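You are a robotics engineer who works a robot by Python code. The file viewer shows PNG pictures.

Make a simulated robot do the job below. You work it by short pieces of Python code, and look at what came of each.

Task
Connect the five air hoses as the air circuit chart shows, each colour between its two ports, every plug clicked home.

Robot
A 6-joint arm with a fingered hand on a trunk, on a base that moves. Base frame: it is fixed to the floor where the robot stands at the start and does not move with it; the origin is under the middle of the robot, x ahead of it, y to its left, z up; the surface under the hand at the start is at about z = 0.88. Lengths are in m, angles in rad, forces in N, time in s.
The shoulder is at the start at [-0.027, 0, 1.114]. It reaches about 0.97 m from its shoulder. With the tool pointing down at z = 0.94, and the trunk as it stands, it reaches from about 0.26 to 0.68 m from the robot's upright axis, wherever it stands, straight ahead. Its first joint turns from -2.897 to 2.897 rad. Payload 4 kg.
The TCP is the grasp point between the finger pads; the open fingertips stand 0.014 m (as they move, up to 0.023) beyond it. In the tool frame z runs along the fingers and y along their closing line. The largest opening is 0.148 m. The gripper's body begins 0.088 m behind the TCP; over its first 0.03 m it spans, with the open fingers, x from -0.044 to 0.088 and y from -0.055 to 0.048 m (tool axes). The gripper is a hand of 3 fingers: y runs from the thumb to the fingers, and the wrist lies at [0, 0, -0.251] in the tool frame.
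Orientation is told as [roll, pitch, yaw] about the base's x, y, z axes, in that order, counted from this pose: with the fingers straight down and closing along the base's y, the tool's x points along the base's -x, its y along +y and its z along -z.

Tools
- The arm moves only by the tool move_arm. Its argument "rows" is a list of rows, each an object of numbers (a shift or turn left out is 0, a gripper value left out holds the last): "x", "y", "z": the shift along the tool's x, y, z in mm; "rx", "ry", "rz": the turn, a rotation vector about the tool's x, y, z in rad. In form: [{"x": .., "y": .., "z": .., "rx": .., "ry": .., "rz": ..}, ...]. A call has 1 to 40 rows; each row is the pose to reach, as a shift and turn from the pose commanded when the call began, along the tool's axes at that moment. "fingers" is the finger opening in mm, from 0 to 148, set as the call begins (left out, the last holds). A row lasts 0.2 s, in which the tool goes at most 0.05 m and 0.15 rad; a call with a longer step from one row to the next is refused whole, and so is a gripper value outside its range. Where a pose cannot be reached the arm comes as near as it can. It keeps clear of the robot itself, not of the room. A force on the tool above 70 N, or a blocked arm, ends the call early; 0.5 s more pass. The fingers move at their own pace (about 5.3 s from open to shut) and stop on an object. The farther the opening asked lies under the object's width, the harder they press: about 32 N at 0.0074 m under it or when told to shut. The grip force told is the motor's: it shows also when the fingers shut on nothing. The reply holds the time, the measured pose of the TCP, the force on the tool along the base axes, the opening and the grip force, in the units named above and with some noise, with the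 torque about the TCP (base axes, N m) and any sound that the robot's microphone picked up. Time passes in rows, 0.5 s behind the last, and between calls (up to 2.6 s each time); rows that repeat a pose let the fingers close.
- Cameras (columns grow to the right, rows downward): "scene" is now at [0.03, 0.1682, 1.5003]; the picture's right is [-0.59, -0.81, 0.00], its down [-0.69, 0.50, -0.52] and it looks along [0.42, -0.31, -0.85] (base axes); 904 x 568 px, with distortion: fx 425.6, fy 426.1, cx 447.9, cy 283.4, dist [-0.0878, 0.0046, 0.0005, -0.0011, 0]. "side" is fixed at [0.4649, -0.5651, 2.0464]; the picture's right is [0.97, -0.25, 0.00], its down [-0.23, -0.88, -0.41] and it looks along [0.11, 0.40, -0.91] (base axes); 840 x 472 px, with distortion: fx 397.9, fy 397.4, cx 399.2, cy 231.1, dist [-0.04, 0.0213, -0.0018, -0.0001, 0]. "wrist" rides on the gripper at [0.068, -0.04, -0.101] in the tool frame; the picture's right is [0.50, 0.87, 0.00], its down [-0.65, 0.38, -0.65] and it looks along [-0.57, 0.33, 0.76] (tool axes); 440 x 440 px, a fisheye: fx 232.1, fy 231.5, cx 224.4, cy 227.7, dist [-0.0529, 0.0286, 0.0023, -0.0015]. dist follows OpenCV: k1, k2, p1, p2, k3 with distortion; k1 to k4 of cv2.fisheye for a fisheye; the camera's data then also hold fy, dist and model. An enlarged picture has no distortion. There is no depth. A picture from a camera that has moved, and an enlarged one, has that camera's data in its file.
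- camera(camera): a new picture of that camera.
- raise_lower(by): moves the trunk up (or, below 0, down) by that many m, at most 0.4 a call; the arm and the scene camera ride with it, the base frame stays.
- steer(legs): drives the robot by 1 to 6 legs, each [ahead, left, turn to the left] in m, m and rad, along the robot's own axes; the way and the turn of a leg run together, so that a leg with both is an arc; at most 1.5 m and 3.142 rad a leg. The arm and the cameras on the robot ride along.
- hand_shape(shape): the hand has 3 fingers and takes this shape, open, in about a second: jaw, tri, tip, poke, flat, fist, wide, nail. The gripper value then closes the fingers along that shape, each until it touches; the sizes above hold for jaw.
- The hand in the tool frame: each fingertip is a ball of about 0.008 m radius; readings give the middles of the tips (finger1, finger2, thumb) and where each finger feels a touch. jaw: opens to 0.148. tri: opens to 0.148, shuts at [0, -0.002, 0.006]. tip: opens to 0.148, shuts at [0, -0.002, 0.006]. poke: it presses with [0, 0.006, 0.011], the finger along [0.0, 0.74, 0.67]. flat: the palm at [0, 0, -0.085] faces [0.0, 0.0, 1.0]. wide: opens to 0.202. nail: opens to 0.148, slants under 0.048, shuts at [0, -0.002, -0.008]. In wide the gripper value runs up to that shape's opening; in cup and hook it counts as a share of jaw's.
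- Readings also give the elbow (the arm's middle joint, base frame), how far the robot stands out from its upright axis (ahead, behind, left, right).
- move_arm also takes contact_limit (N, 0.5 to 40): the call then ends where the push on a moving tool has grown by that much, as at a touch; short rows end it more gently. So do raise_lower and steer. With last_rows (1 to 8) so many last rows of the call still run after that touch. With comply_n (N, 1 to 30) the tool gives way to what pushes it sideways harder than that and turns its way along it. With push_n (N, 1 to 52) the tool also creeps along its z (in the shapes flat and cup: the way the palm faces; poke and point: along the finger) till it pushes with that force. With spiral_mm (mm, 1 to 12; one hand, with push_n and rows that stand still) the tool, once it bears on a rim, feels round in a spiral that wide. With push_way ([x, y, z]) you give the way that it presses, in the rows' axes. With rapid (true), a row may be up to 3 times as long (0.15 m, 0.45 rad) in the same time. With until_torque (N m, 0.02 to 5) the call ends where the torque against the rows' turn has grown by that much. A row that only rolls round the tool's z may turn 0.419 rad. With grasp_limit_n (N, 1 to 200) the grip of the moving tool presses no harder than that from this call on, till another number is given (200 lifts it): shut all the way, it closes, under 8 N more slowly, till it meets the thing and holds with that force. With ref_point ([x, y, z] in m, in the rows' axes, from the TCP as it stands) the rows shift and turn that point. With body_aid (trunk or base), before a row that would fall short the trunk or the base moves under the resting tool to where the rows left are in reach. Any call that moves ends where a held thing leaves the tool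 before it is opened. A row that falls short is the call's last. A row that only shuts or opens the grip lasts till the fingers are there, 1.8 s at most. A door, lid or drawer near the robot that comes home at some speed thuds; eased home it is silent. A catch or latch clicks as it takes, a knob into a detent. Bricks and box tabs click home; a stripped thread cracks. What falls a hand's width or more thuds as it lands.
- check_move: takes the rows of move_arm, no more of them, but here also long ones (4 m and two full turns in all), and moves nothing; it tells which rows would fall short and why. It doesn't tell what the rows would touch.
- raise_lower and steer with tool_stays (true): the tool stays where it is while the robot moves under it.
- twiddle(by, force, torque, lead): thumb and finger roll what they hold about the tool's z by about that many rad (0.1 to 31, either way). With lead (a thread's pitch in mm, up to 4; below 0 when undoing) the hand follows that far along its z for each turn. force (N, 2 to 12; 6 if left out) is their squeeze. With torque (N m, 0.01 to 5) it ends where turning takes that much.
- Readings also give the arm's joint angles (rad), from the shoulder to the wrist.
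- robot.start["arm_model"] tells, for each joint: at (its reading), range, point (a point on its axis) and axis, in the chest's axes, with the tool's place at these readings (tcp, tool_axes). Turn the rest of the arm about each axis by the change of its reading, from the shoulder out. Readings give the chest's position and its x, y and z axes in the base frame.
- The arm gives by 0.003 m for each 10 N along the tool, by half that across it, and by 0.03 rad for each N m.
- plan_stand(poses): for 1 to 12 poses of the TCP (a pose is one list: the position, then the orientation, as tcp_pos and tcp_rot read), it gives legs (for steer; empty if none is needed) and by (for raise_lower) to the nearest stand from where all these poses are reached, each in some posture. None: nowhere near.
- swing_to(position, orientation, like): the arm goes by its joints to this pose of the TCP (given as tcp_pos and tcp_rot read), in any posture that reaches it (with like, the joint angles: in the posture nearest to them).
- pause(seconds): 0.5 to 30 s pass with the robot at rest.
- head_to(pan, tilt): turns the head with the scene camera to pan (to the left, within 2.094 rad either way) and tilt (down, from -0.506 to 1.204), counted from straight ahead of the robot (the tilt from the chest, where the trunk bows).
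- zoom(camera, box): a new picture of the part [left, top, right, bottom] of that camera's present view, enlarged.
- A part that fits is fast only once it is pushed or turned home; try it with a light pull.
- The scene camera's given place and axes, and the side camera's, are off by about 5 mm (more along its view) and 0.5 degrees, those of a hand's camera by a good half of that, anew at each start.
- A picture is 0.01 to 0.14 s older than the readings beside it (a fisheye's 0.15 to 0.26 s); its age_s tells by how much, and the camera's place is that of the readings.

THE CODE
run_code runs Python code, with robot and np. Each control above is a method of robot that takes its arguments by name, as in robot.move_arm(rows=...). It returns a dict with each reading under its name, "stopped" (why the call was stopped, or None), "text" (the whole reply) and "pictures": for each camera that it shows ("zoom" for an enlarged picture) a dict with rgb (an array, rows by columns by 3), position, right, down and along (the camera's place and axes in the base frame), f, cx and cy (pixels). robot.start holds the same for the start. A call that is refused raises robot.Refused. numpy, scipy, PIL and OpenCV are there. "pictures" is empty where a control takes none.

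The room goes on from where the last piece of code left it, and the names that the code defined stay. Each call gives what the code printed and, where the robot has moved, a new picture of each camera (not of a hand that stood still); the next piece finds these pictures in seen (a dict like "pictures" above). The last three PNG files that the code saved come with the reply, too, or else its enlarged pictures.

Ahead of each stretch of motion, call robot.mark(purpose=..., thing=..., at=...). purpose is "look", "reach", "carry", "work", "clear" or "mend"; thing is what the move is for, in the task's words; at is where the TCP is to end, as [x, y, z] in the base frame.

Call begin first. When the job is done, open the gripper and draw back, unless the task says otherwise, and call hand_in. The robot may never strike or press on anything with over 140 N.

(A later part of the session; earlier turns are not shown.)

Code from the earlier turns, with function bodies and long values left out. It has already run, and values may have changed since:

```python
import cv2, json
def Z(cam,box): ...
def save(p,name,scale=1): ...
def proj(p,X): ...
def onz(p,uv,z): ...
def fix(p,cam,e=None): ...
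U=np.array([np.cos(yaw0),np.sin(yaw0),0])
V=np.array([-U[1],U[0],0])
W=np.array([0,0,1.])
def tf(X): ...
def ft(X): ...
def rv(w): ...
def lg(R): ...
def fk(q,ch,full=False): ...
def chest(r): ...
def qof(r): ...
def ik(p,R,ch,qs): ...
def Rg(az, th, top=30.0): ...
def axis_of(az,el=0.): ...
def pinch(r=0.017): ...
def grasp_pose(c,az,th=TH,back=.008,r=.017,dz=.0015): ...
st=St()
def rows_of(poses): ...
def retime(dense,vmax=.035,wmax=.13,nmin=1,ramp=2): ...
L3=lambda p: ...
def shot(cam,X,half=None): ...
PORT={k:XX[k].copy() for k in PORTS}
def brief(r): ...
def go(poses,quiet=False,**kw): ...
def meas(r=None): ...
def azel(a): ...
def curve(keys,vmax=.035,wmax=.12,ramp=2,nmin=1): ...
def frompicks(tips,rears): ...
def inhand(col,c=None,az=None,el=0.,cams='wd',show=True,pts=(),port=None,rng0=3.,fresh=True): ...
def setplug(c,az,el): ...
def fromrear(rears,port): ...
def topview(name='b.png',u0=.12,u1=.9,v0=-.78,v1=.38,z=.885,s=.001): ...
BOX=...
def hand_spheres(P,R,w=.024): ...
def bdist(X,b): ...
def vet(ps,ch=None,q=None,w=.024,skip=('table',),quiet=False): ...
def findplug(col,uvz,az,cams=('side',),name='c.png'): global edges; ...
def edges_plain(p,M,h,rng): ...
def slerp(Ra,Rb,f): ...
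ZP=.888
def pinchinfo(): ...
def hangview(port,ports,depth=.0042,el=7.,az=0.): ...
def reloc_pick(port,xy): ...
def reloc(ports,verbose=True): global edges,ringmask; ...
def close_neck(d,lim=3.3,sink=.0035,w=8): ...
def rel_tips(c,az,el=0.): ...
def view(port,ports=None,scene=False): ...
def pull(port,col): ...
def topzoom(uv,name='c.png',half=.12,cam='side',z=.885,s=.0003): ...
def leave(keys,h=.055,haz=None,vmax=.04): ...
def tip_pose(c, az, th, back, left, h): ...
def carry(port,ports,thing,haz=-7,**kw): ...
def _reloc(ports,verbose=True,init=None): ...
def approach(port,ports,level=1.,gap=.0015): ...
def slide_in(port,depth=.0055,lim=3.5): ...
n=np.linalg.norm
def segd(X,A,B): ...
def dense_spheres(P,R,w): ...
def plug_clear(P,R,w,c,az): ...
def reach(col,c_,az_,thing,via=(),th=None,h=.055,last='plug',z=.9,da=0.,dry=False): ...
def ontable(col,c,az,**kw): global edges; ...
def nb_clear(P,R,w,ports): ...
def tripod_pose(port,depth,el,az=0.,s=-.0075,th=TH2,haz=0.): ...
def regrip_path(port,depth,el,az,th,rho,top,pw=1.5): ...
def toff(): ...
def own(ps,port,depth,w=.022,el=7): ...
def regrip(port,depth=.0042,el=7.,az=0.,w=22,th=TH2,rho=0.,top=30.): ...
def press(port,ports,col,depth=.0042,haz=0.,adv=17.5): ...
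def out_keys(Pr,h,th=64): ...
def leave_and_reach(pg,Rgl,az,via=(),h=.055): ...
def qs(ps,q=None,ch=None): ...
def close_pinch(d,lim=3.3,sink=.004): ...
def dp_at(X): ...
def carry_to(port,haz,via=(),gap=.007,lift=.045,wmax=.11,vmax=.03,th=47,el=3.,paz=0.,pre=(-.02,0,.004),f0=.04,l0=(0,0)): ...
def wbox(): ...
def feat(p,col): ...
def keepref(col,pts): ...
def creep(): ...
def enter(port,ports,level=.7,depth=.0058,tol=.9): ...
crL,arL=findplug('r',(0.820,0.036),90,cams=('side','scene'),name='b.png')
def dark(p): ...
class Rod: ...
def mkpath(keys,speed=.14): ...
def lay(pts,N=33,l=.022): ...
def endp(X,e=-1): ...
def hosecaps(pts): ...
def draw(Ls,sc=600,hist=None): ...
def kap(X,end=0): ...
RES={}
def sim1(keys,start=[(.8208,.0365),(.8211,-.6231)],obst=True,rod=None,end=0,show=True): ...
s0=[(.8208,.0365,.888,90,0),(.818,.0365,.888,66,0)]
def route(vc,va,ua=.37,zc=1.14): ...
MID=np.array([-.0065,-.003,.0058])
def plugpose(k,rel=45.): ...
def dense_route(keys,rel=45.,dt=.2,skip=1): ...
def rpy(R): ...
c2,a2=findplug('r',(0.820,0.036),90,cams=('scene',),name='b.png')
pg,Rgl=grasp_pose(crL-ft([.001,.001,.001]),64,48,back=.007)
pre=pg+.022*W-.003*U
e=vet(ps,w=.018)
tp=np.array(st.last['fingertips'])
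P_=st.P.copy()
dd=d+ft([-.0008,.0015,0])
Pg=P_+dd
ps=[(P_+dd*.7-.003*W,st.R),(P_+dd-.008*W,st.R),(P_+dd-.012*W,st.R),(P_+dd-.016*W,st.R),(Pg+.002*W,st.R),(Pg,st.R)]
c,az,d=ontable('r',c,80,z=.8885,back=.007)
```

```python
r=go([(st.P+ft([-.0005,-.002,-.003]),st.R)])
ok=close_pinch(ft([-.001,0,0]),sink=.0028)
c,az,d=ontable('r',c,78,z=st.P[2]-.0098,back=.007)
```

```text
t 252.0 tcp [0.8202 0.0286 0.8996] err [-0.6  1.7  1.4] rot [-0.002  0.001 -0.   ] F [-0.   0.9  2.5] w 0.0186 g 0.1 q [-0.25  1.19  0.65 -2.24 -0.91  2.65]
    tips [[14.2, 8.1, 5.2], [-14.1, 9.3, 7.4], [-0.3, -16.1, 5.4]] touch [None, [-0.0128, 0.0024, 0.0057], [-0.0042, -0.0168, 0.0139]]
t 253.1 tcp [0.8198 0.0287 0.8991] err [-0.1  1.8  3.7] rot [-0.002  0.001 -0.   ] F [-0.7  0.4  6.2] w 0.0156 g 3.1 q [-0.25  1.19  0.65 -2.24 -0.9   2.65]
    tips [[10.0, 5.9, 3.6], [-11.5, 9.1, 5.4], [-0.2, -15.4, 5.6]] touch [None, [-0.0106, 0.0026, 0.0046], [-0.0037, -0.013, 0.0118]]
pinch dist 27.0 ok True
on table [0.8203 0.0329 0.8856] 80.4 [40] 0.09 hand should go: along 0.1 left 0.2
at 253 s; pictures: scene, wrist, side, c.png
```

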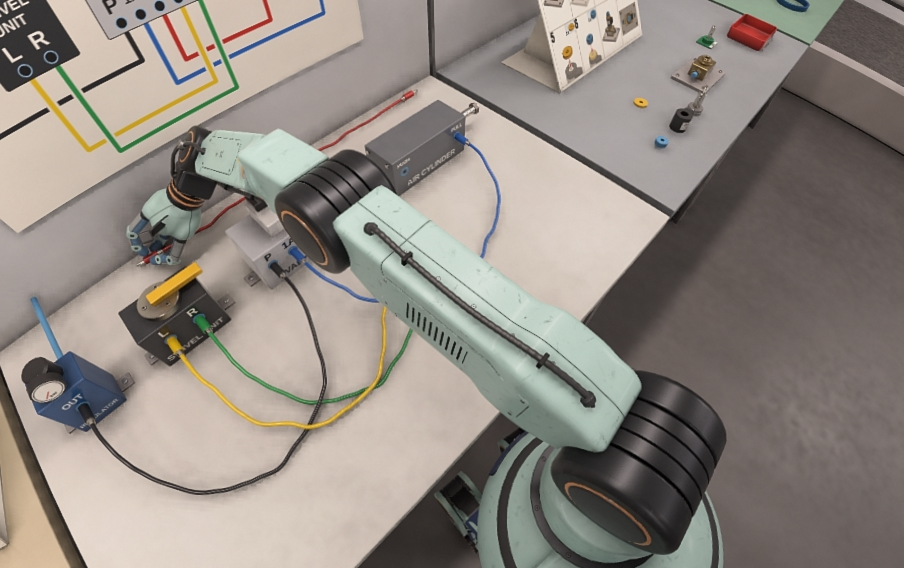

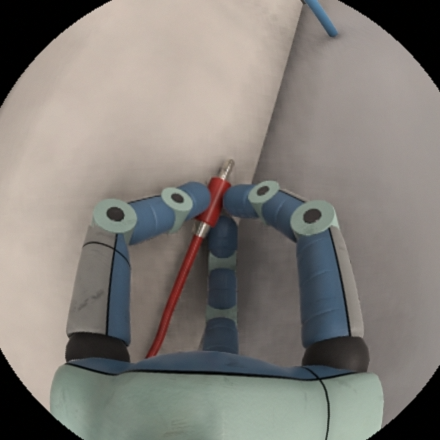

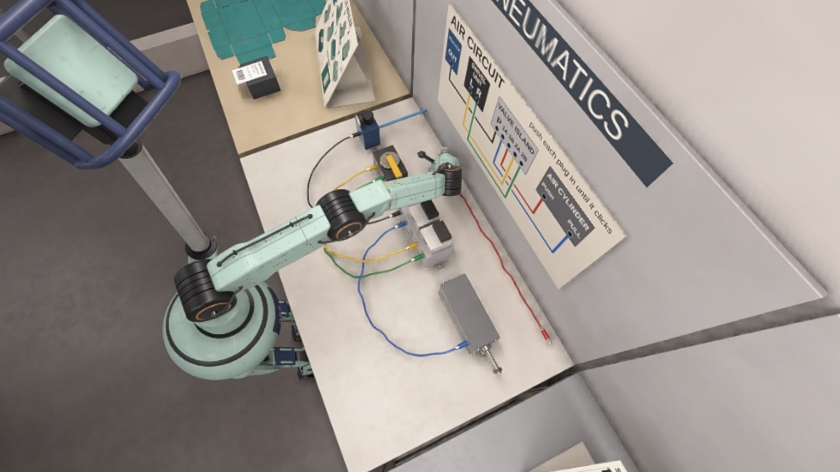

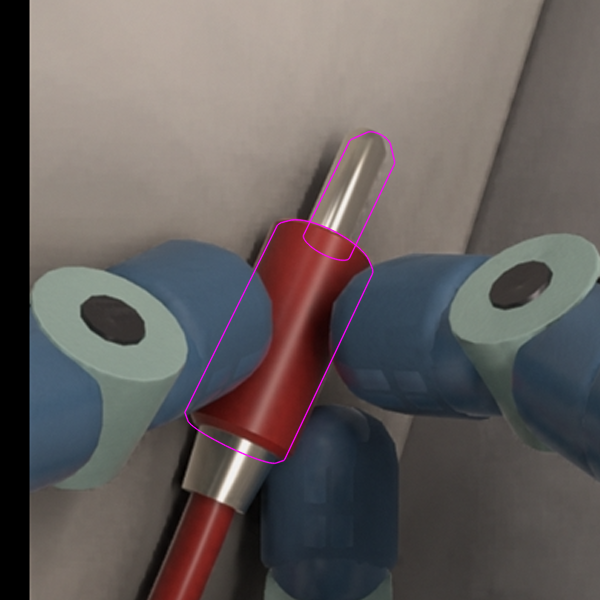

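```python
robot.mark(purpose='carry',thing='red hose plug to port 1B',at=L3(PORT['1B']-.047*U+.01*W))
P_=st.P.copy()
r=go([(P_+ft([-.001,0,.0025]),st.R),(P_+ft([-.005,0,.003]),st.R),(P_+ft([-.010,0,.0035]),st.R)])
c,az,d=ontable('r',c+ft([-.01,0,.002]),78,z=st.P[2]-.0108,back=.007)
```

```text
t 254.0 tcp [0.8091 0.0271 0.8991] err [-0.7  0.2  0.2] rot [-0.001 -0.    -0.003] F [1.5 0.  1.8] w 0.0154 g 2.8 q [-0.25  1.13  0.77 -2.2  -0.86  2.58]
    tips [[10.0, 5.9, 3.6], [-12.1, 7.8, 5.3], [-0.2, -15.4, 5.6]] touch [None, [-0.0108, 0.0013, 0.0052], [-0.0029, -0.0122, 0.0088]]
on table [0.8105 0.0334 0.8881] 80.1 [43] 0.08 hand should go: along 0.6 left 0.3
at 254 s; pictures: scene, wrist, side, c.png
```

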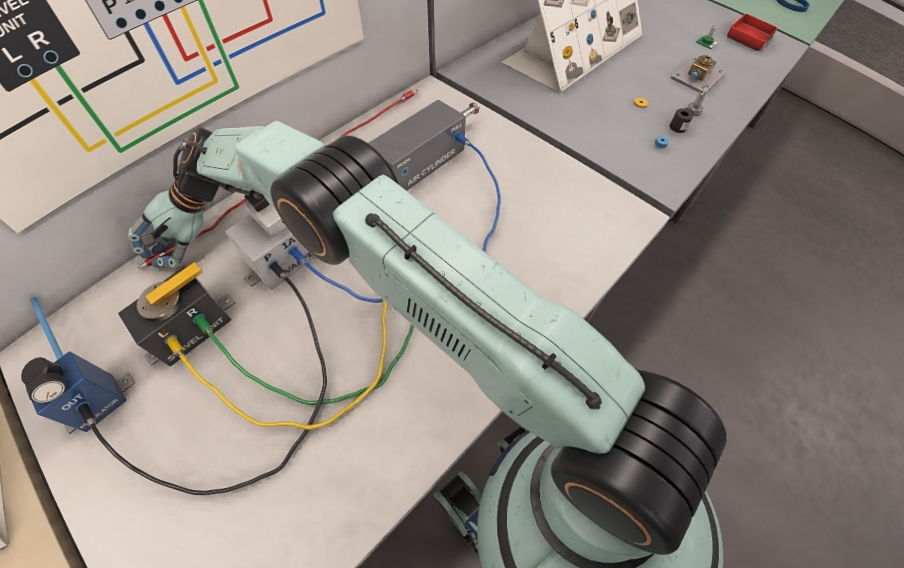

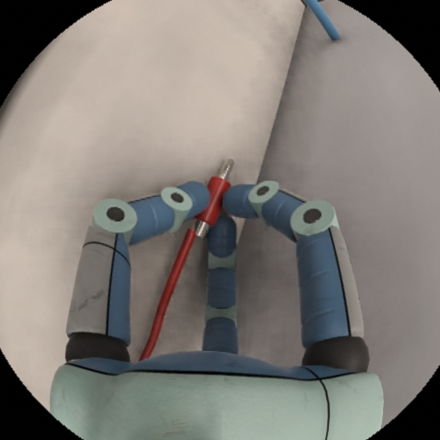

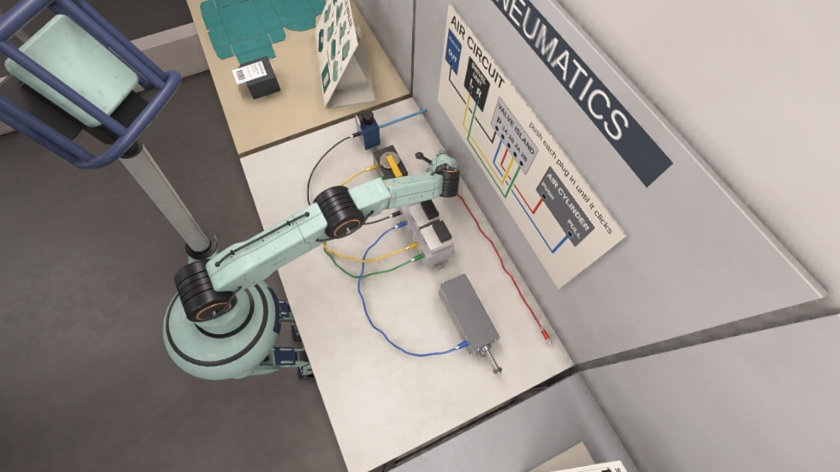

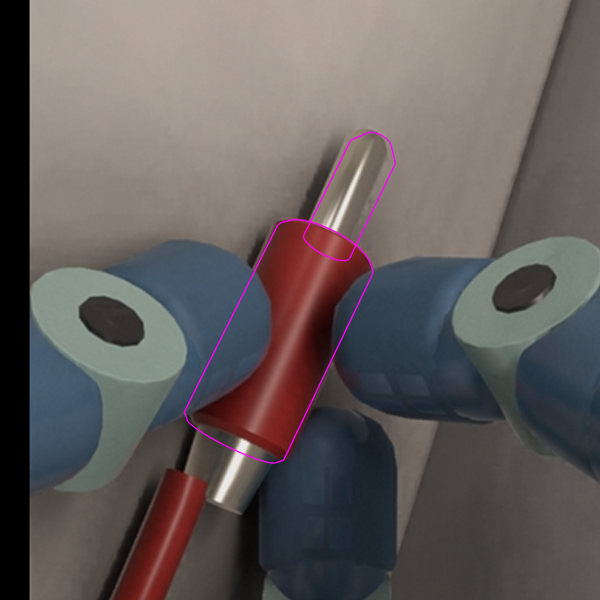

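```python
c,az,d=ontable('r',c,80,z=st.P[2]-.0108,back=.007)
PSI=17.
def plugpose(k,rel=45.):
    Rp=rv(W*np.radians(k[3]))@rv(-V*np.radians(k[4])); R=Rp@Rg(-PSI,rel)
    return ft(k[:3])-.0075*axis_of(k[3],k[4])+.0022*W-R@MID,R
def route_poses(keys,rel0,rel1=45.):
    p,T=mkpath(keys); out=[]
    for t in np.linspace(0,T,200):
        c_,a_=p(t); f=min(1,t/1.2); out.append(plugpose(np.r_[c_,np.degrees(np.arctan2(a_[1],a_[0])),np.degrees(np.arcsin(a_[2]))],rel0+(rel1-rel0)*f))
    e=st.P-out[0][0]; E=lg(out[0][1].T@st.R); w=np.clip(1-np.linspace(0,T,200)/1.5,0,1)
    return [(P+e*f,R@rv(E*f)) for (P,R),f in zip(out,w)]
ch=chest(st.last)
cands={}
for nm,mid_ in {'a':[(.385,-.065,1.025,120,13),(.40,-.035,.987,84,9),(.49,-.105,.98,42,7),(.542,-.18,.962,10,3)],
               'b':[(.38,-.06,1.025,122,13),(.40,-.02,.987,84,9),(.495,-.09,.98,40,7),(.545,-.178,.962,10,3)]}.items():
    keys=[(.8105,.034,.888,81,0),(.80,.028,.95,82,10),(.74,-.035,1.09,90,28),(.61,-.13,1.15,111,36),(.465,-.14,1.10,130,24)]+mid_+[(.556,-.192,.9345,2,1)]
    ps=retime(route_poses(keys,48,44),.032,.11,1,3); print(nm); e=vet(ps,w=.012); print(qs(ps)[:,2].max(),[nb_clear(*ps[i],.012,['P','1A','2A']) for i in (-8,-5,-1)]); cands[nm]=(keys,ps)
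    RES[nm]=sim1(s0[:1]+keys+[(.57,-.192,.935,0,0)])
draw([RES[k][1] for k in cands])
```

```text
on table [0.8105 0.0334 0.8881] 79.8 [43] 0.08 hand should go: along 0.6 left 0.4
a
rows 44 ik err 0.0066 max dq 0.22 qmin [-0.32  0.11  0.79 -2.39 -1.96  0.71] qmax [ 0.13  1.12  2.57  0.67 -0.49  2.57] {'valve': (24, 'f1dip', 43), 'vbody': (23, 'wrist', 0), 'coil': (10, 'wrist', 0), 'wall': (14, 'f2pip', 0), 'table': (21, 'f2pip', 0)}
2.5656299999999996 [{'P': (43.4, 'thtip'), '1A': (43.2, 'f2tip'), '2A': (77.6, 'f2pip')}, {'P': (43.3, 'thdip'), '1A': (28.2, 'thtip'), '2A': (47.9, 'f2dip')}, {'P': (22.8, 'thpip'), '1A': (2.6, 'thdip'), '2A': (9.9, 'f2dip')}]
   [0.81 0.03 0.89] 81 0 yaw -3 pitch -1
   [0.8  0.02 0.97] 83 13 yaw -3 pitch -4
   [ 0.77 -0.01  1.05] 86 23 yaw -2 pitch -5
   [ 0.73 -0.05  1.1 ] 92 30 yaw -2 pitch -5
   [ 0.66 -0.1   1.14] 102 34 yaw -2 pitch -6
   [ 0.59 -0.13  1.15] 114 36 yaw -4 pitch -4
   [ 0.51 -0.14  1.12] 127 29 yaw -7 pitch 0
   [ 0.44 -0.13  1.08] 129 21 yaw -1 pitch -5
   [ 0.39 -0.07  1.03] 122 14 yaw -2 pitch -3
   [ 0.39 -0.05  1.  ] 108 11 yaw -5 pitch -2
   [ 0.4  -0.04  0.99] 87 9 yaw -9 pitch -2
   [ 0.42 -0.05  0.98] 69 8 yaw -8 pitch -2
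   [ 0.47 -0.09  0.98] 51 8 yaw -5 pitch -5
   [ 0.51 -0.13  0.98] 33 6 yaw -2 pitch -5
   [ 0.53 -0.17  0.97] 15 4 yaw 0 pitch -4
   [ 0.57 -0.19  0.94] 0 0 yaw -3 pitch -2
   [ 0.57 -0.19  0.94] 0 0 yaw -4 pitch -2
  ends [[0.799, -0.507, 0.887, -55.0], [0.789, -0.521, 0.887, -60.0], [0.787, -0.528, 0.887, -63.0], [0.788, -0.521, 0.886, -62.0], [0.788, -0.533, 0.887, -63.0], [0.787, -0.532, 0.887, -65.0]]
b
rows 44 ik err 0.0070 max dq 0.21 qmin [-0.32  0.11  0.79 -2.39 -1.96  0.71] qmax [ 0.13  1.12  2.57  0.67 -0.48  2.57] {'valve': (24, 'f1dip', 43), 'vbody': (23, 'wrist', 0), 'coil': (10, 'wrist', 0), 'wall': (14, 'f2pip', 0), 'table': (21, 'f2pip', 0)}
2.5656299999999996 [{'P': (40.7, 'f2tip'), '1A': (49.7, 'f2dip'), '2A': (89.5, 'f2pip')}, {'P': (40.0, 'thdip'), '1A': (28.2, 'thtip'), '2A': (52.1, 'f2dip')}, {'P': (22.8, 'thpip'), '1A': (2.6, 'thdip'), '2A': (9.9, 'f2dip')}]
   [0.81 0.03 0.89] 81 0 yaw -3 pitch -1
   [0.8  0.02 0.97] 83 13 yaw -3 pitch -4
   [ 0.77 -0.01  1.05] 86 23 yaw -2 pitch -5
   [ 0.73 -0.05  1.1 ] 92 30 yaw -2 pitch -5
   [ 0.66 -0.1   1.14] 102 34 yaw -2 pitch -6
   [ 0.59 -0.13  1.15] 114 36 yaw -4 pitch -4
   [ 0.51 -0.14  1.12] 127 29 yaw -7 pitch 0
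   [ 0.44 -0.13  1.08] 129 21 yaw -1 pitch -5
   [ 0.38 -0.07  1.03] 124 14 yaw -1 pitch -3
   [ 0.38 -0.04  1.01] 112 11 yaw -3 pitch -2
   [ 0.39 -0.02  0.99] 91 9 yaw -8 pitch -2
   [ 0.42 -0.03  0.98] 72 8 yaw -8 pitch -2
   [ 0.46 -0.06  0.98] 54 8 yaw -6 pitch -3
   [ 0.5  -0.1   0.98] 36 7 yaw -4 pitch -4
   [ 0.53 -0.16  0.97] 18 4 yaw 0 pitch -4
   [ 0.56 -0.19  0.93] 1 0 yaw -2 pitch -3
   [ 0.57 -0.19  0.94] 0 0 yaw -3 pitch -2
  ends [[0.799, -0.494, 0.887, -50.0], [0.785, -0.511, 0.887, -58.0], [0.784, -0.52, 0.887, -62.0], [0.791, -0.506, 0.886, -57.0], [0.784, -0.524, 0.887, -61.0], [0.783, -0.523, 0.887, -63.0]]
at 254 s; pictures: c.png, b.png
```

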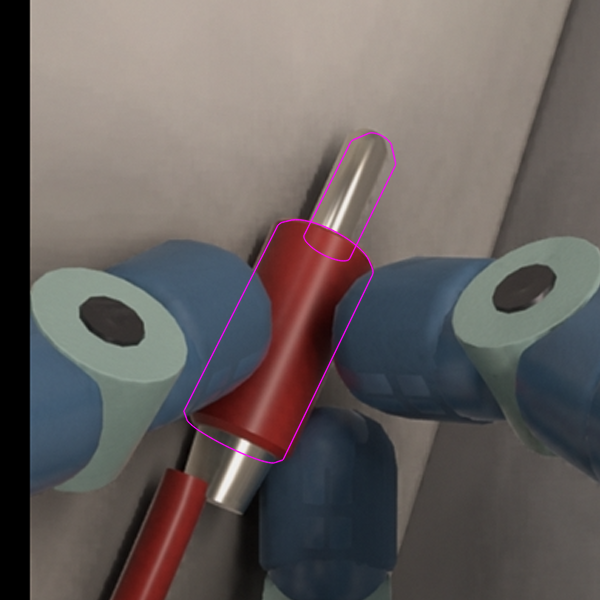

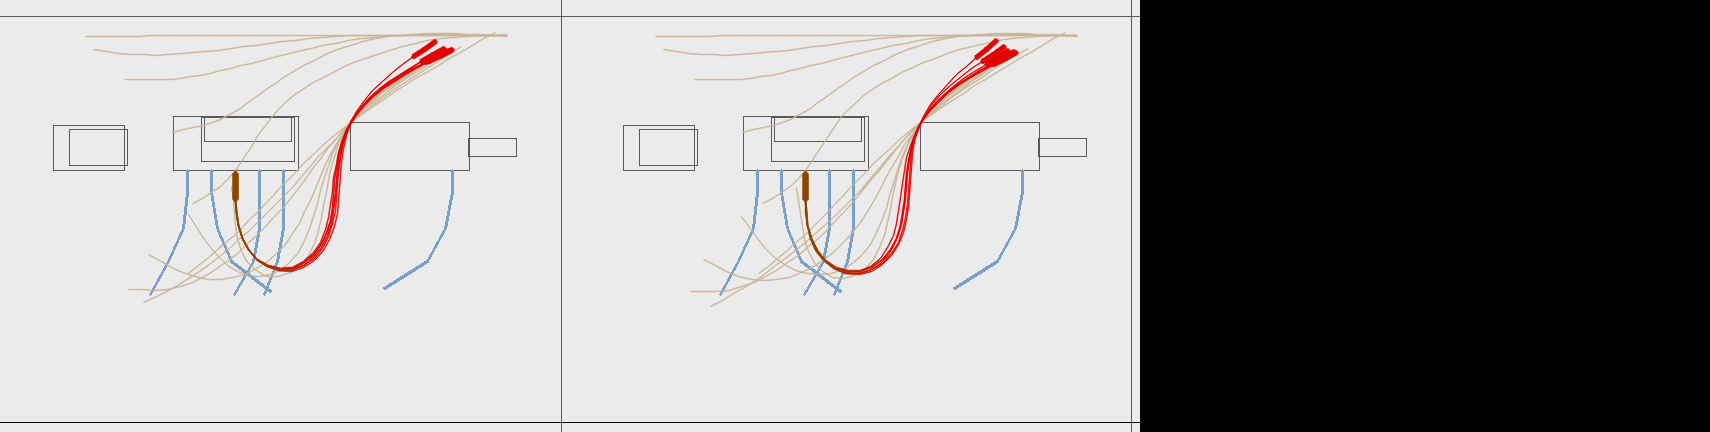

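```python
save(np.asarray(shot('scene',ft([.81,.01,.89]),half=45)['rgb']).astype(np.uint8),'c.png')
for nm,mid_ in {'c':[(.385,-.045,1.025,122,13),(.412,-.002,.987,88,9),(.503,-.072,.98,44,7),(.547,-.174,.963,12,3)]}.items():
    keys=[(.8105,.034,.888,81,0),(.802,.028,.95,82,10),(.74,-.035,1.09,90,28),(.61,-.13,1.15,111,36),(.465,-.14,1.10,130,24)]+mid_+[(.556,-.192,.9345,2,1)]
    ps=retime(route_poses(keys,48,44),.034,.115,1,3); print(nm); e=vet(ps,w=.012); print(qs(ps)[:,2].round(2)); cands[nm]=(keys,ps)
    RES[nm]=sim1(s0[:1]+keys+[(.57,-.192,.935,0,0)])
```

```text
c
rows 43 ik err 0.0000 max dq 0.22 qmin [-0.32  0.15  0.78 -2.39 -1.96  0.71] qmax [ 0.13  1.12  2.52  0.67 -0.47  2.57] {'valve': (24, 'f1dip', 42), 'vbody': (23, 'wrist', 0), 'coil': (10, 'wrist', 0), 'wall': (14, 'f2pip', 0), 'table': (22, 'f2pip', 0)}
[0.78 0.81 0.85 0.9  0.94 0.98 1.01 1.04 1.06 1.07 1.07 1.07 1.09 1.15 1.22 1.3  1.39 1.51 1.66 1.8  1.92 2.03 2.13 2.2  2.27 2.33 2.39 2.44 2.48 2.5  2.52
 2.52 2.52 2.52 2.52 2.51 2.5  2.48 2.45 2.42 2.39 2.37 2.36]
   [0.81 0.03 0.89] 81 0 yaw -3 pitch -1
   [0.8  0.02 0.97] 83 13 yaw -3 pitch -4
   [ 0.77 -0.01  1.05] 86 23 yaw -2 pitch -5
   [ 0.73 -0.05  1.1 ] 92 30 yaw -2 pitch -5
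   [ 0.66 -0.1   1.14] 102 34 yaw -2 pitch -6
   [ 0.59 -0.13  1.15] 114 36 yaw -4 pitch -4
   [ 0.51 -0.14  1.12] 127 29 yaw -7 pitch 0
   [ 0.44 -0.13  1.08] 129 21 yaw -1 pitch -5
   [ 0.39 -0.06  1.04] 124 14 yaw -1 pitch -3
   [ 0.39 -0.02  1.01] 113 11 yaw -3 pitch -2
   [ 0.41 -0.    0.99] 92 9 yaw -7 pitch -2
   [ 0.44 -0.01  0.98] 74 8 yaw -6 pitch -2
   [ 0.48 -0.05  0.98] 56 8 yaw -5 pitch -3
   [ 0.51 -0.09  0.98] 38 6 yaw -3 pitch -3
   [ 0.54 -0.15  0.97] 20 4 yaw 1 pitch -4
   [ 0.56 -0.19  0.93] 2 1 yaw -2 pitch -2
   [ 0.57 -0.19  0.94] 0 0 yaw -2 pitch -2
  ends [[0.795, -0.498, 0.887, -53.0], [0.783, -0.513, 0.887, -59.0], [0.781, -0.519, 0.887, -62.0], [0.79, -0.507, 0.886, -57.0], [0.781, -0.522, 0.887, -62.0], [0.783, -0.522, 0.887, -63.0]]
at 254 s; pictures: c.png
```

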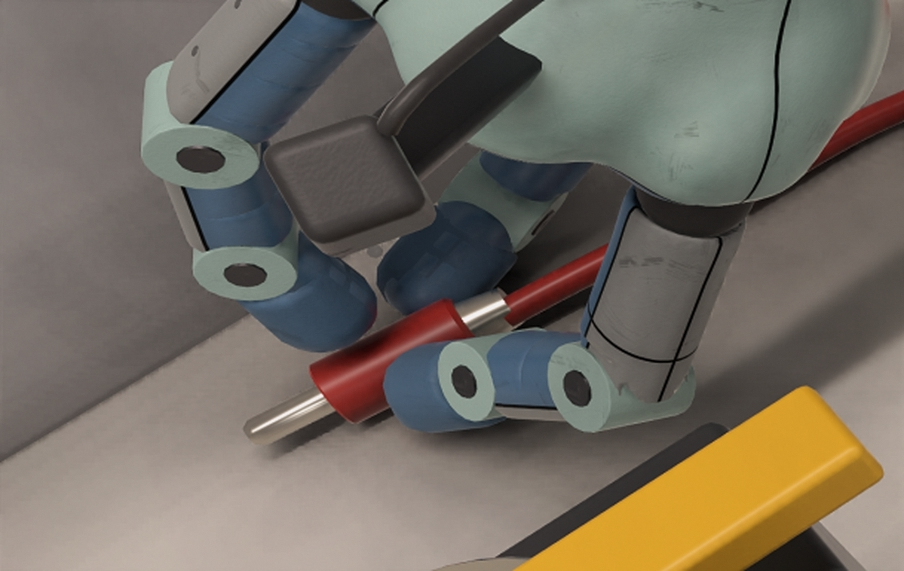

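```python
keys=cands['c'][0]
for vm,wm in [(.036,.12),(.038,.125),(.04,.13),(.042,.135)]:
    ps=retime(route_poses(keys,48,44),vm,wm,1,3)
    if len(ps)<=38: break
e=vet(ps,w=.012); t=robot.check_move(rows=rows_of(ps))['text']; print(vm,t)
if e[0]<1e-3 and len(ps)<=38 and t.startswith('every row'):
    r=go(ps+[ps[-1]]*2)
    a=axis_of(2,1); st.at=st.R.T@a; st.ct=MID+st.R.T@(.0075*a-.0022*W); st.dP=meas(r)[0]-st.P+ft([0,.001,0])
    if not r['stopped']: view('1B',['1B'])
```

```text
rows 37 ik err 0.0000 max dq 0.24 qmin [-0.32  0.15  0.79 -2.39 -1.96  0.71] qmax [ 0.13  1.12  2.52  0.67 -0.47  2.56] {'valve': (24, 'f1dip', 36), 'vbody': (23, 'wrist', 0), 'coil': (11, 'wrist', 0), 'wall': (14, 'f2pip', 0), 'table': (23, 'f2pip', 0)}
0.04 every row is in reach
fingertips at the last pose, as now bent (base frame): [[0.586, -0.096, 0.952], [0.573, -0.107, 0.938], [0.574, -0.081, 0.938]]
t 255.8 tcp [ 0.7439 -0.0391  1.0948] err [0. 0. 0.] rot [0. 0. 0.] F [-0.7  0.1  0.5] w 0.0136 g 0.1 q [-0.06  0.83  1.05 -1.85 -1.32  2.37]
    tips [[10.0, 5.9, 3.6], [-8.3, 4.1, 3.7], [-0.1, -12.6, 5.2]] touch None
    !! heard: thud
    !! stopped in row 8: the held thing left the tool; the commanded pose is now the measured one
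at 256 s; pictures: scene, wrist, side
```

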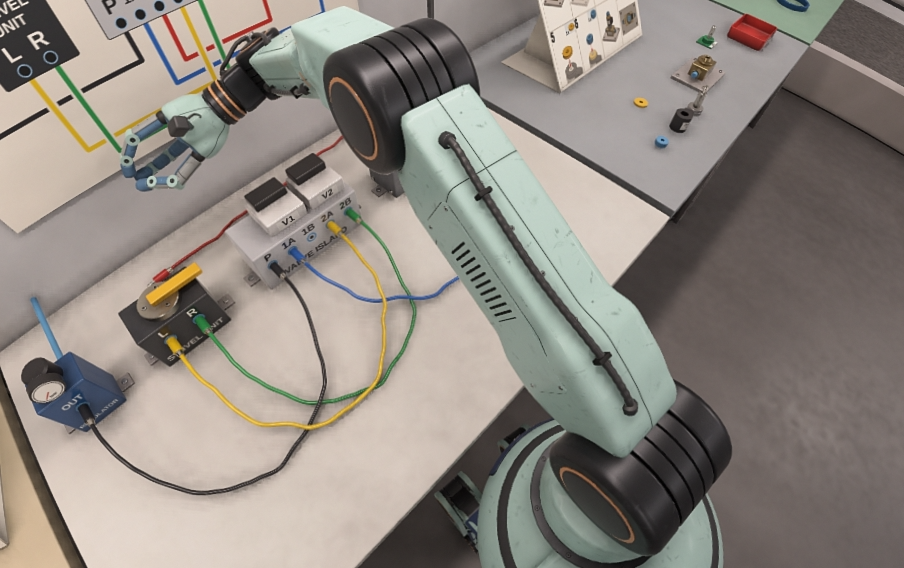

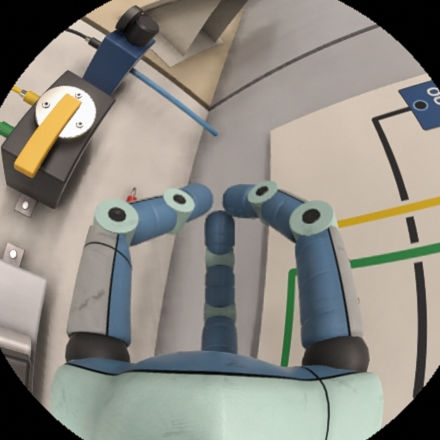

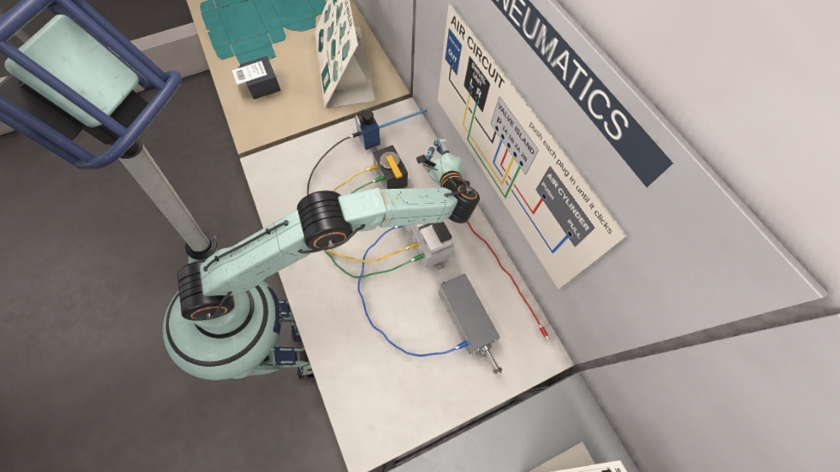

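```python
p=fix(seen['scene'],'scene'); X=tf(onz(p,(163,275),ZP)); print(X)
crL,arL=findplug('r',X[:2],95,cams=('scene',),name='c.png')
p=fix(Z('scene',[400,330,660,568]),'scene'); im=np.asarray(p['rgb']).astype(np.uint8).copy()
for u in (.177,.157,.137,.117):
    q=proj(p,ft(np.array([[u,-.02,.881],[u,-.4,.881]]))).astype(np.int32); cv2.polylines(im,[q],False,(255,0,0),1)
save(im,'b.png')
save(np.asarray(Z('scene',[100,170,300,320])['rgb']).astype(np.uint8),'a.png')
```

```text
[0.7642 0.037  0.888 ]
found r [0.7642 0.0405 0.888 ] 95.0 [93] 0.02
at 256 s; pictures: c.png, b.png, a.png
```

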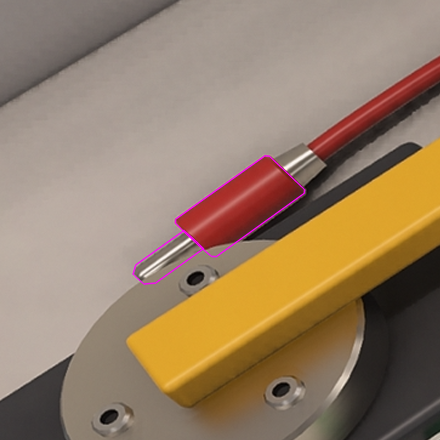

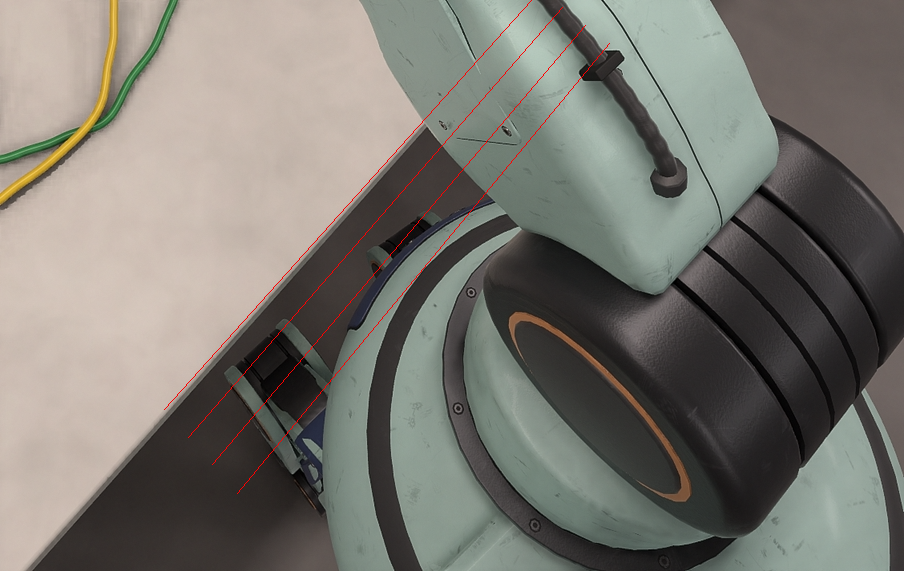

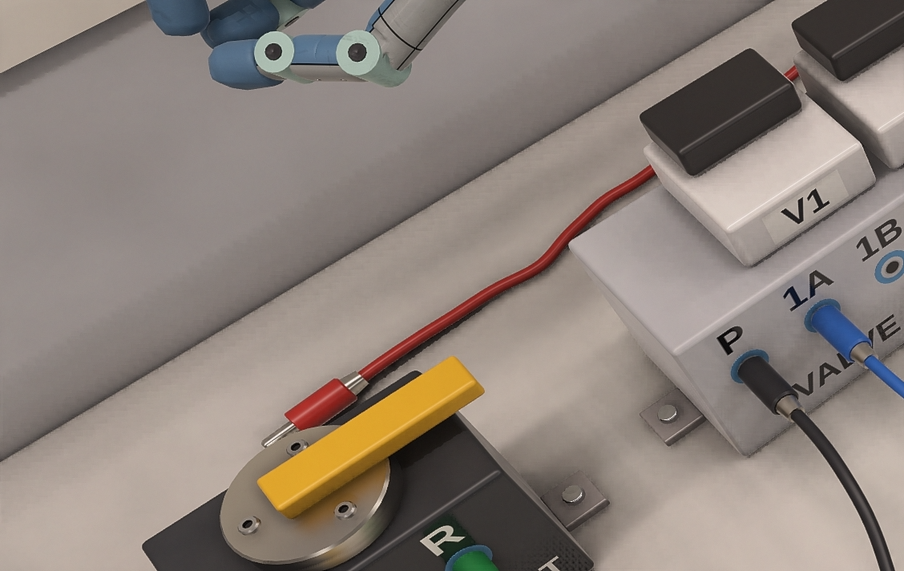

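```python
robot.mark(purpose='mend',thing='red hose plug that slipped back onto the table',at=L3(crL+.012*W))
leg=ft([.022,0,0]); b0=np.array(st.last['robot x, y, heading']); r=robot.steer(legs=[[float(leg[0]),float(leg[1]),0.]]); st.last=r
b1=np.array(r['robot x, y, heading']); print(r['stopped'],tf(np.r_[(b1-b0)[:2],0]),b1)
st.P=st.P+np.r_[(b1-b0)[:2],0]; brief(r)
for az in (95,94,93,92,91,90,88):
    P,R=grasp_pose(crL,az,54,back=.008); q,e=ik(P-.004*W+.002*U,R,chest(r),np.array([-.2,1.1,.7,-2.1,-1.1,2.6])); print(az,q.round(2),round(e,4))
```

```text
None [0.022  0.0003 0.    ] [ 0.1161 -0.1789 -0.    ]
t 256.9 tcp [ 0.767  -0.04    1.0931] err [ 1.1 -1.2 -1.7] rot [0.    0.001 0.003] F [-0.1  0.  -0.2] w 0.0124 g 0.0 q [-0.06  0.83  1.05 -1.85 -1.32  2.37]
    tips [[11.7, 6.7, 5.8], [-11.5, 7.1, 5.8], [0.2, -14.1, 5.7]] touch None
95 [-0.21  1.43  0.21 -2.23 -1.48  2.42] 0.0041
94 [-0.21  1.43  0.21 -2.22 -1.47  2.43] 0.0013
93 [-0.21  1.35  0.36 -2.21 -1.41  2.38] 0.0
92 [-0.21  1.31  0.46 -2.2  -1.37  2.34] 0.0
91 [-0.21  1.27  0.53 -2.19 -1.33  2.32] 0.0
90 [-0.21  1.25  0.59 -2.18 -1.3   2.31] 0.0
88 [-0.21  1.2   0.69 -2.16 -1.25  2.28] 0.0
at 257 s; pictures: scene, wrist, side
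```

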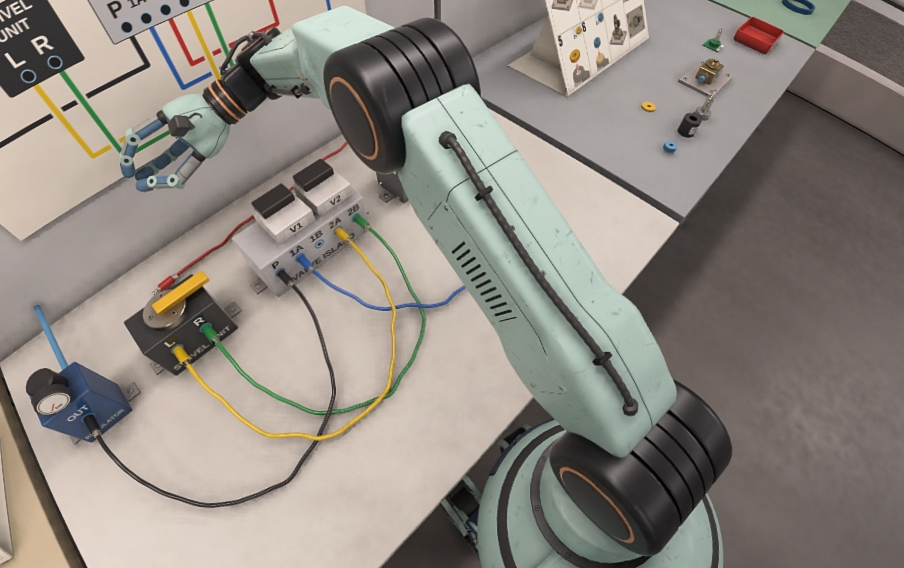

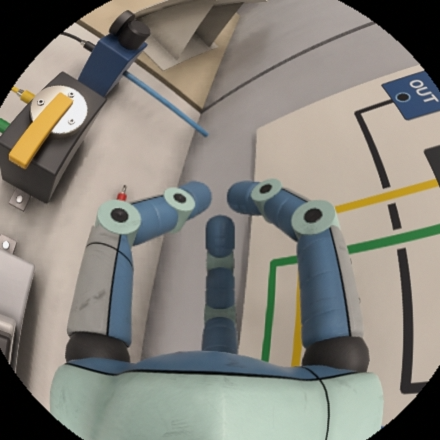

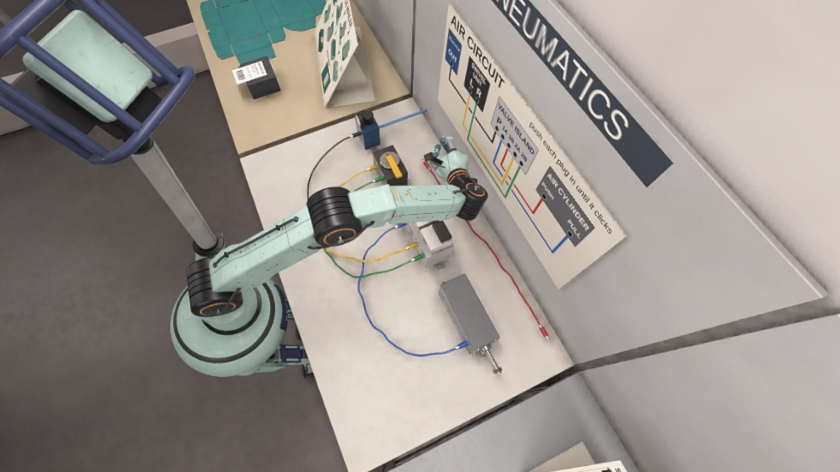

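```python
ch=chest(st.last); J=fk(qof(st.last),ch,True)[2]; print([tf(j) for j in J])
ims=[]
for cam,box in [('side',[340,150,500,250]),('scene',[150,0,390,150])]:
    p=fix(Z(cam,box),cam); im=np.asarray(p['rgb']).astype(np.uint8).copy(); a=(J[4]-J[3])/n(J[4]-J[3])
    for rr,colr in [(0,(255,255,0)),(.035,(0,0,255)),(-.035,(0,0,255)),(.05,(255,0,0)),(-.05,(255,0,0))]:
        s_=np.cross(a,J[4]-p['position']); s_/=n(s_); q=proj(p,np.array([J[4]-t*a+rr*s_ for t in (0,.05,.1,.15,.2)])).astype(np.int32); cv2.polylines(im,[q],False,colr,1)
        for x in q: cv2.circle(im,tuple(map(int,x)),3,colr,-1)
    ims.append(cv2.resize(im,(840,525)))
save(np.hstack(ims),'b.png')
ims=[]
for cam,box in [('side',[400,190,470,270]),('scene',[235,130,365,278])]:
    p=fix(Z(cam,box),cam); im=np.asarray(p['rgb']).astype(np.uint8).copy(); b=np.array(BOX['coil'])
    q=proj(p,ft(np.array([[b[i,0],b[j,1],b[1,2]] for i,j in [(0,0),(0,1),(1,1),(1,0)]]))).astype(np.int32); cv2.polylines(im,[q],True,(255,0,0),1); ims.append(cv2.resize(im,(560,640)))
save(np.hstack(ims),'c.png')
for az in (92,91,90):
  for th in (50,52,54):
    P,R=grasp_pose(crL,az,th,back=.008); print(az,th,end=' '); vet([(P-.002*W,R)],q=np.array([-.2,1.1,.7,-2.1,-1.1,2.6]))
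```

```text
[array([ 0.0356, -0.1904,  0.9476]), array([ 0.0592, -0.1945,  1.1134]), array([ 0.3875, -0.2341,  1.2929]), array([ 0.5029, -0.2474,  1.2793]), array([ 0.7133, -0.271 ,  1.1775]), array([ 0.7285, -0.207 ,  1.1536])]
92 50 rows 1 ik err 0.0000 max dq 0.24 qmin [-0.22  1.25  0.53 -2.27 -1.33  2.36] qmax [-0.22  1.25  0.53 -2.27 -1.33  2.36] {'swivel': (21, 'cam', 0), 'lever': (10, 'cam', 0), 'coil': (21, 'fore', 0), 'wall': (22, 'wrist', 0), 'table': (12, 'f2pip', 0)}
92 52 rows 1 ik err 0.0000 max dq 0.26 qmin [-0.21  1.27  0.52 -2.23 -1.34  2.34] qmax [-0.21  1.27  0.52 -2.23 -1.34  2.34] {'swivel': (22, 'cam', 0), 'lever': (11, 'cam', 0), 'vbody': (29, 'fore', 0), 'coil': (16, 'fore', 0), 'wall': (22, 'wrist', 0), 'table': (10, 'f2pip', 0)}
92 54 rows 1 ik err 0.0000 max dq 0.27 qmin [-0.21  1.28  0.51 -2.2  -1.36  2.33] qmax [-0.21  1.28  0.51 -2.2  -1.36  2.33] {'swivel': (22, 'cam', 0), 'lever': (13, 'cam', 0), 'vbody': (23, 'fore', 0), 'coil': (10, 'fore', 0), 'wall': (21, 'wrist', 0), 'table': (9, 'f2pip', 0)}
91 50 rows 1 ik err 0.0000 max dq 0.25 qmin [-0.22  1.23  0.58 -2.26 -1.3   2.35] qmax [-0.22  1.23  0.58 -2.26 -1.3   2.35] {'swivel': (20, 'cam', 0), 'lever': (8, 'cam', 0), 'coil': (22, 'fore', 0), 'wall': (25, 'wrist', 0), 'table': (12, 'f2pip', 0)}
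91 52 rows 1 ik err 0.0000 max dq 0.27 qmin [-0.21  1.24  0.58 -2.22 -1.31  2.33] qmax [-0.21  1.24  0.58 -2.22 -1.31  2.33] {'swivel': (20, 'cam', 0), 'lever': (9, 'cam', 0), 'vbody': (30, 'fore', 0), 'coil': (16, 'fore', 0), 'wall': (25, 'wrist', 0), 'table': (10, 'f2pip', 0)}
91 54 rows 1 ik err 0.0000 max dq 0.29 qmin [-0.21  1.25  0.57 -2.19 -1.32  2.31] qmax [-0.21  1.25  0.57 -2.19 -1.32  2.31] {'swivel': (21, 'cam', 0), 'lever': (11, 'cam', 0), 'vbody': (23, 'fore', 0), 'coil': (10, 'fore', 0), 'wall': (25, 'wrist', 0), 'table': (9, 'f2pip', 0)}
90 50 rows 1 ik err 0.0000 max dq 0.26 qmin [-0.22  1.21  0.63 -2.25 -1.27  2.34] qmax [-0.22  1.21  0.63 -2.25 -1.27  2.34] {'swivel': (19, 'cam', 0), 'lever': (7, 'cam', 0), 'coil': (22, 'fore', 0), 'wall': (29, 'wrist', 0), 'table': (12, 'f2pip', 0)}
90 52 rows 1 ik err 0.0000 max dq 0.29 qmin [-0.22  1.22  0.63 -2.21 -1.28  2.31] qmax [-0.22  1.22  0.63 -2.21 -1.28  2.31] {'swivel': (19, 'cam', 0), 'lever': (8, 'cam', 0), 'vbody': (30, 'fore', 0), 'coil': (16, 'fore', 0), 'wall': (29, 'wrist', 0), 'table': (10, 'f2pip', 0)}
90 54 rows 1 ik err 0.0000 max dq 0.31 qmin [-0.21  1.23  0.62 -2.18 -1.29  2.29] qmax [-0.21  1.23  0.62 -2.18 -1.29  2.29] {'swivel': (20, 'cam', 0), 'lever': (10, 'cam', 0), 'valve': (30, 'palm', 0), 'vbody': (24, 'fore', 0), 'coil': (10, 'fore', 0), 'wall': (29, 'wrist', 0), 'table': (9, 'f2pip', 0)}
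at 257 s; pictures: b.png, c.png
```

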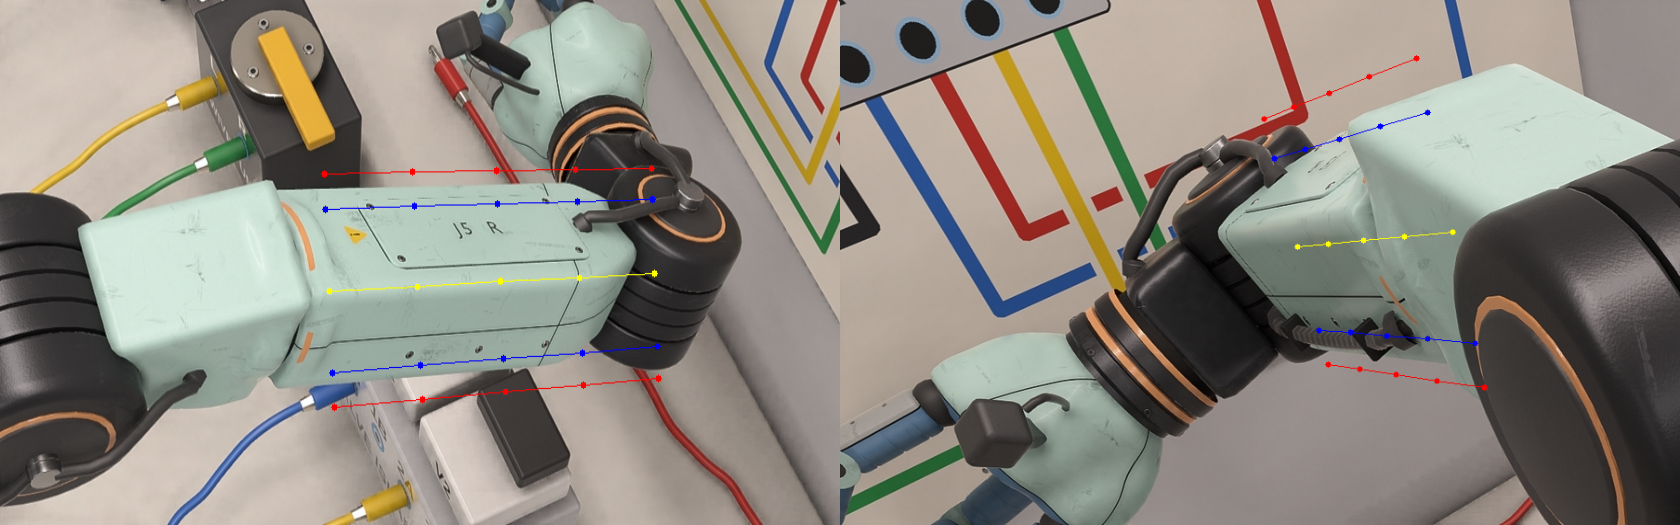

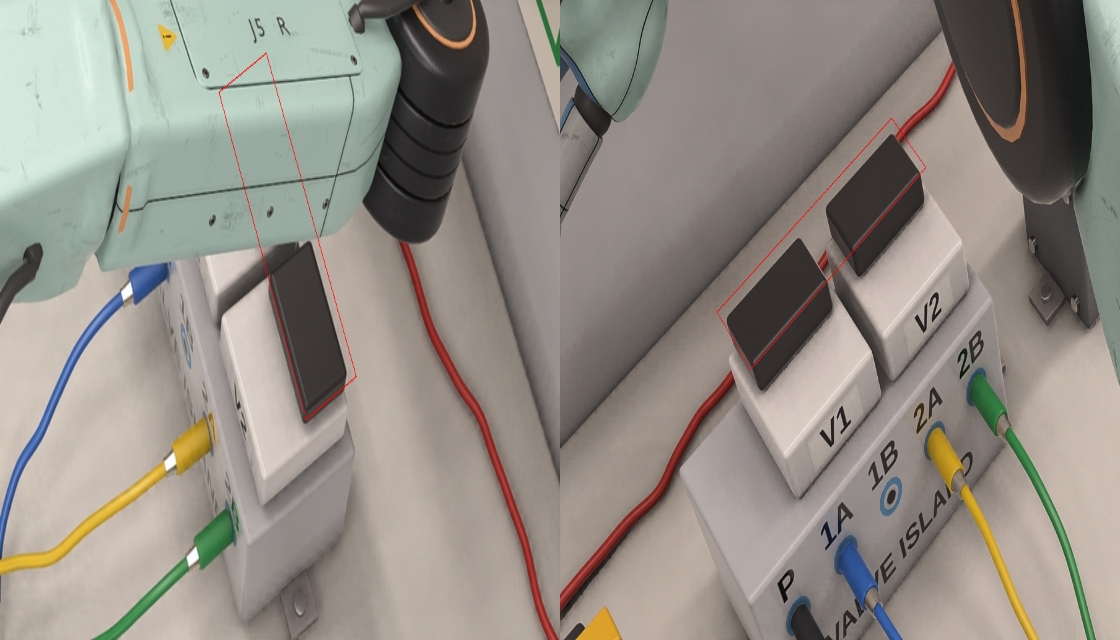

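```python
Rgl=Rg(92,54,27); pg=crL+ft([.0015,-.001,0])-.008*axis_of(arL)-Rgl@pinch(.017); pg[2]=.9
ps=curve([(ft([.762,-.012,1.0]),slerp(Rgl,st.R,.3)),(pg-.014*axis_of(92)+.03*W,Rgl),(pg,Rgl)],vmax=.03,wmax=.11,ramp=3); e=vet(ps)
t=robot.check_move(rows=rows_of(ps+[(pg-.004*W+.003*U,Rgl)]))['text']; print(t)
if e[0]<1e-3 and t.startswith('every row'):
    r=go(ps+[ps[-1]],fingers=24)
    c,az,d=ontable('r',crL,arL,z=.8885-(meas(r)[0]-st.P)[2])
```

```text
rows 10 ik err 0.0000 max dq 0.13 qmin [-0.21  0.83  0.46 -2.21 -1.39  2.35] qmax [-0.07  1.3   1.05 -1.86 -1.32  2.4 ] {'swivel': (27, 'cam', 9), 'lever': (17, 'cam', 9), 'vbody': (24, 'fore', 9), 'coil': (11, 'fore', 9), 'wall': (19, 'wrist', 7), 'table': (9, 'f2pip', 9)}
every row is in reach
fingertips at the last pose, as now bent (base frame): [[0.752, 0.174, 0.902], [0.765, 0.164, 0.885], [0.741, 0.16, 0.886]]
t 259.5 tcp [0.7661 0.0304 0.9007] err [-0.7 -1.3  0.7] rot [ 0.004 -0.001  0.001] F [ 1.2 -0.5  2.7] w 0.0235 g 0.0 q [-0.2   1.32  0.44 -2.2  -1.39  2.4 ]
    tips [[17.5, 9.6, 6.5], [-15.7, 10.5, 6.6], [-0.4, -20.4, 5.8]] touch [None, [-0.0247, 0.0088, 0.0107], [-0.0048, -0.0215, 0.0149]]
on table [0.7666 0.0413 0.8878] 95.3 [91] 0.2 hand should go: along 1.8 left -0.5
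at 259 s; pictures: scene, wrist, side, c.png
```

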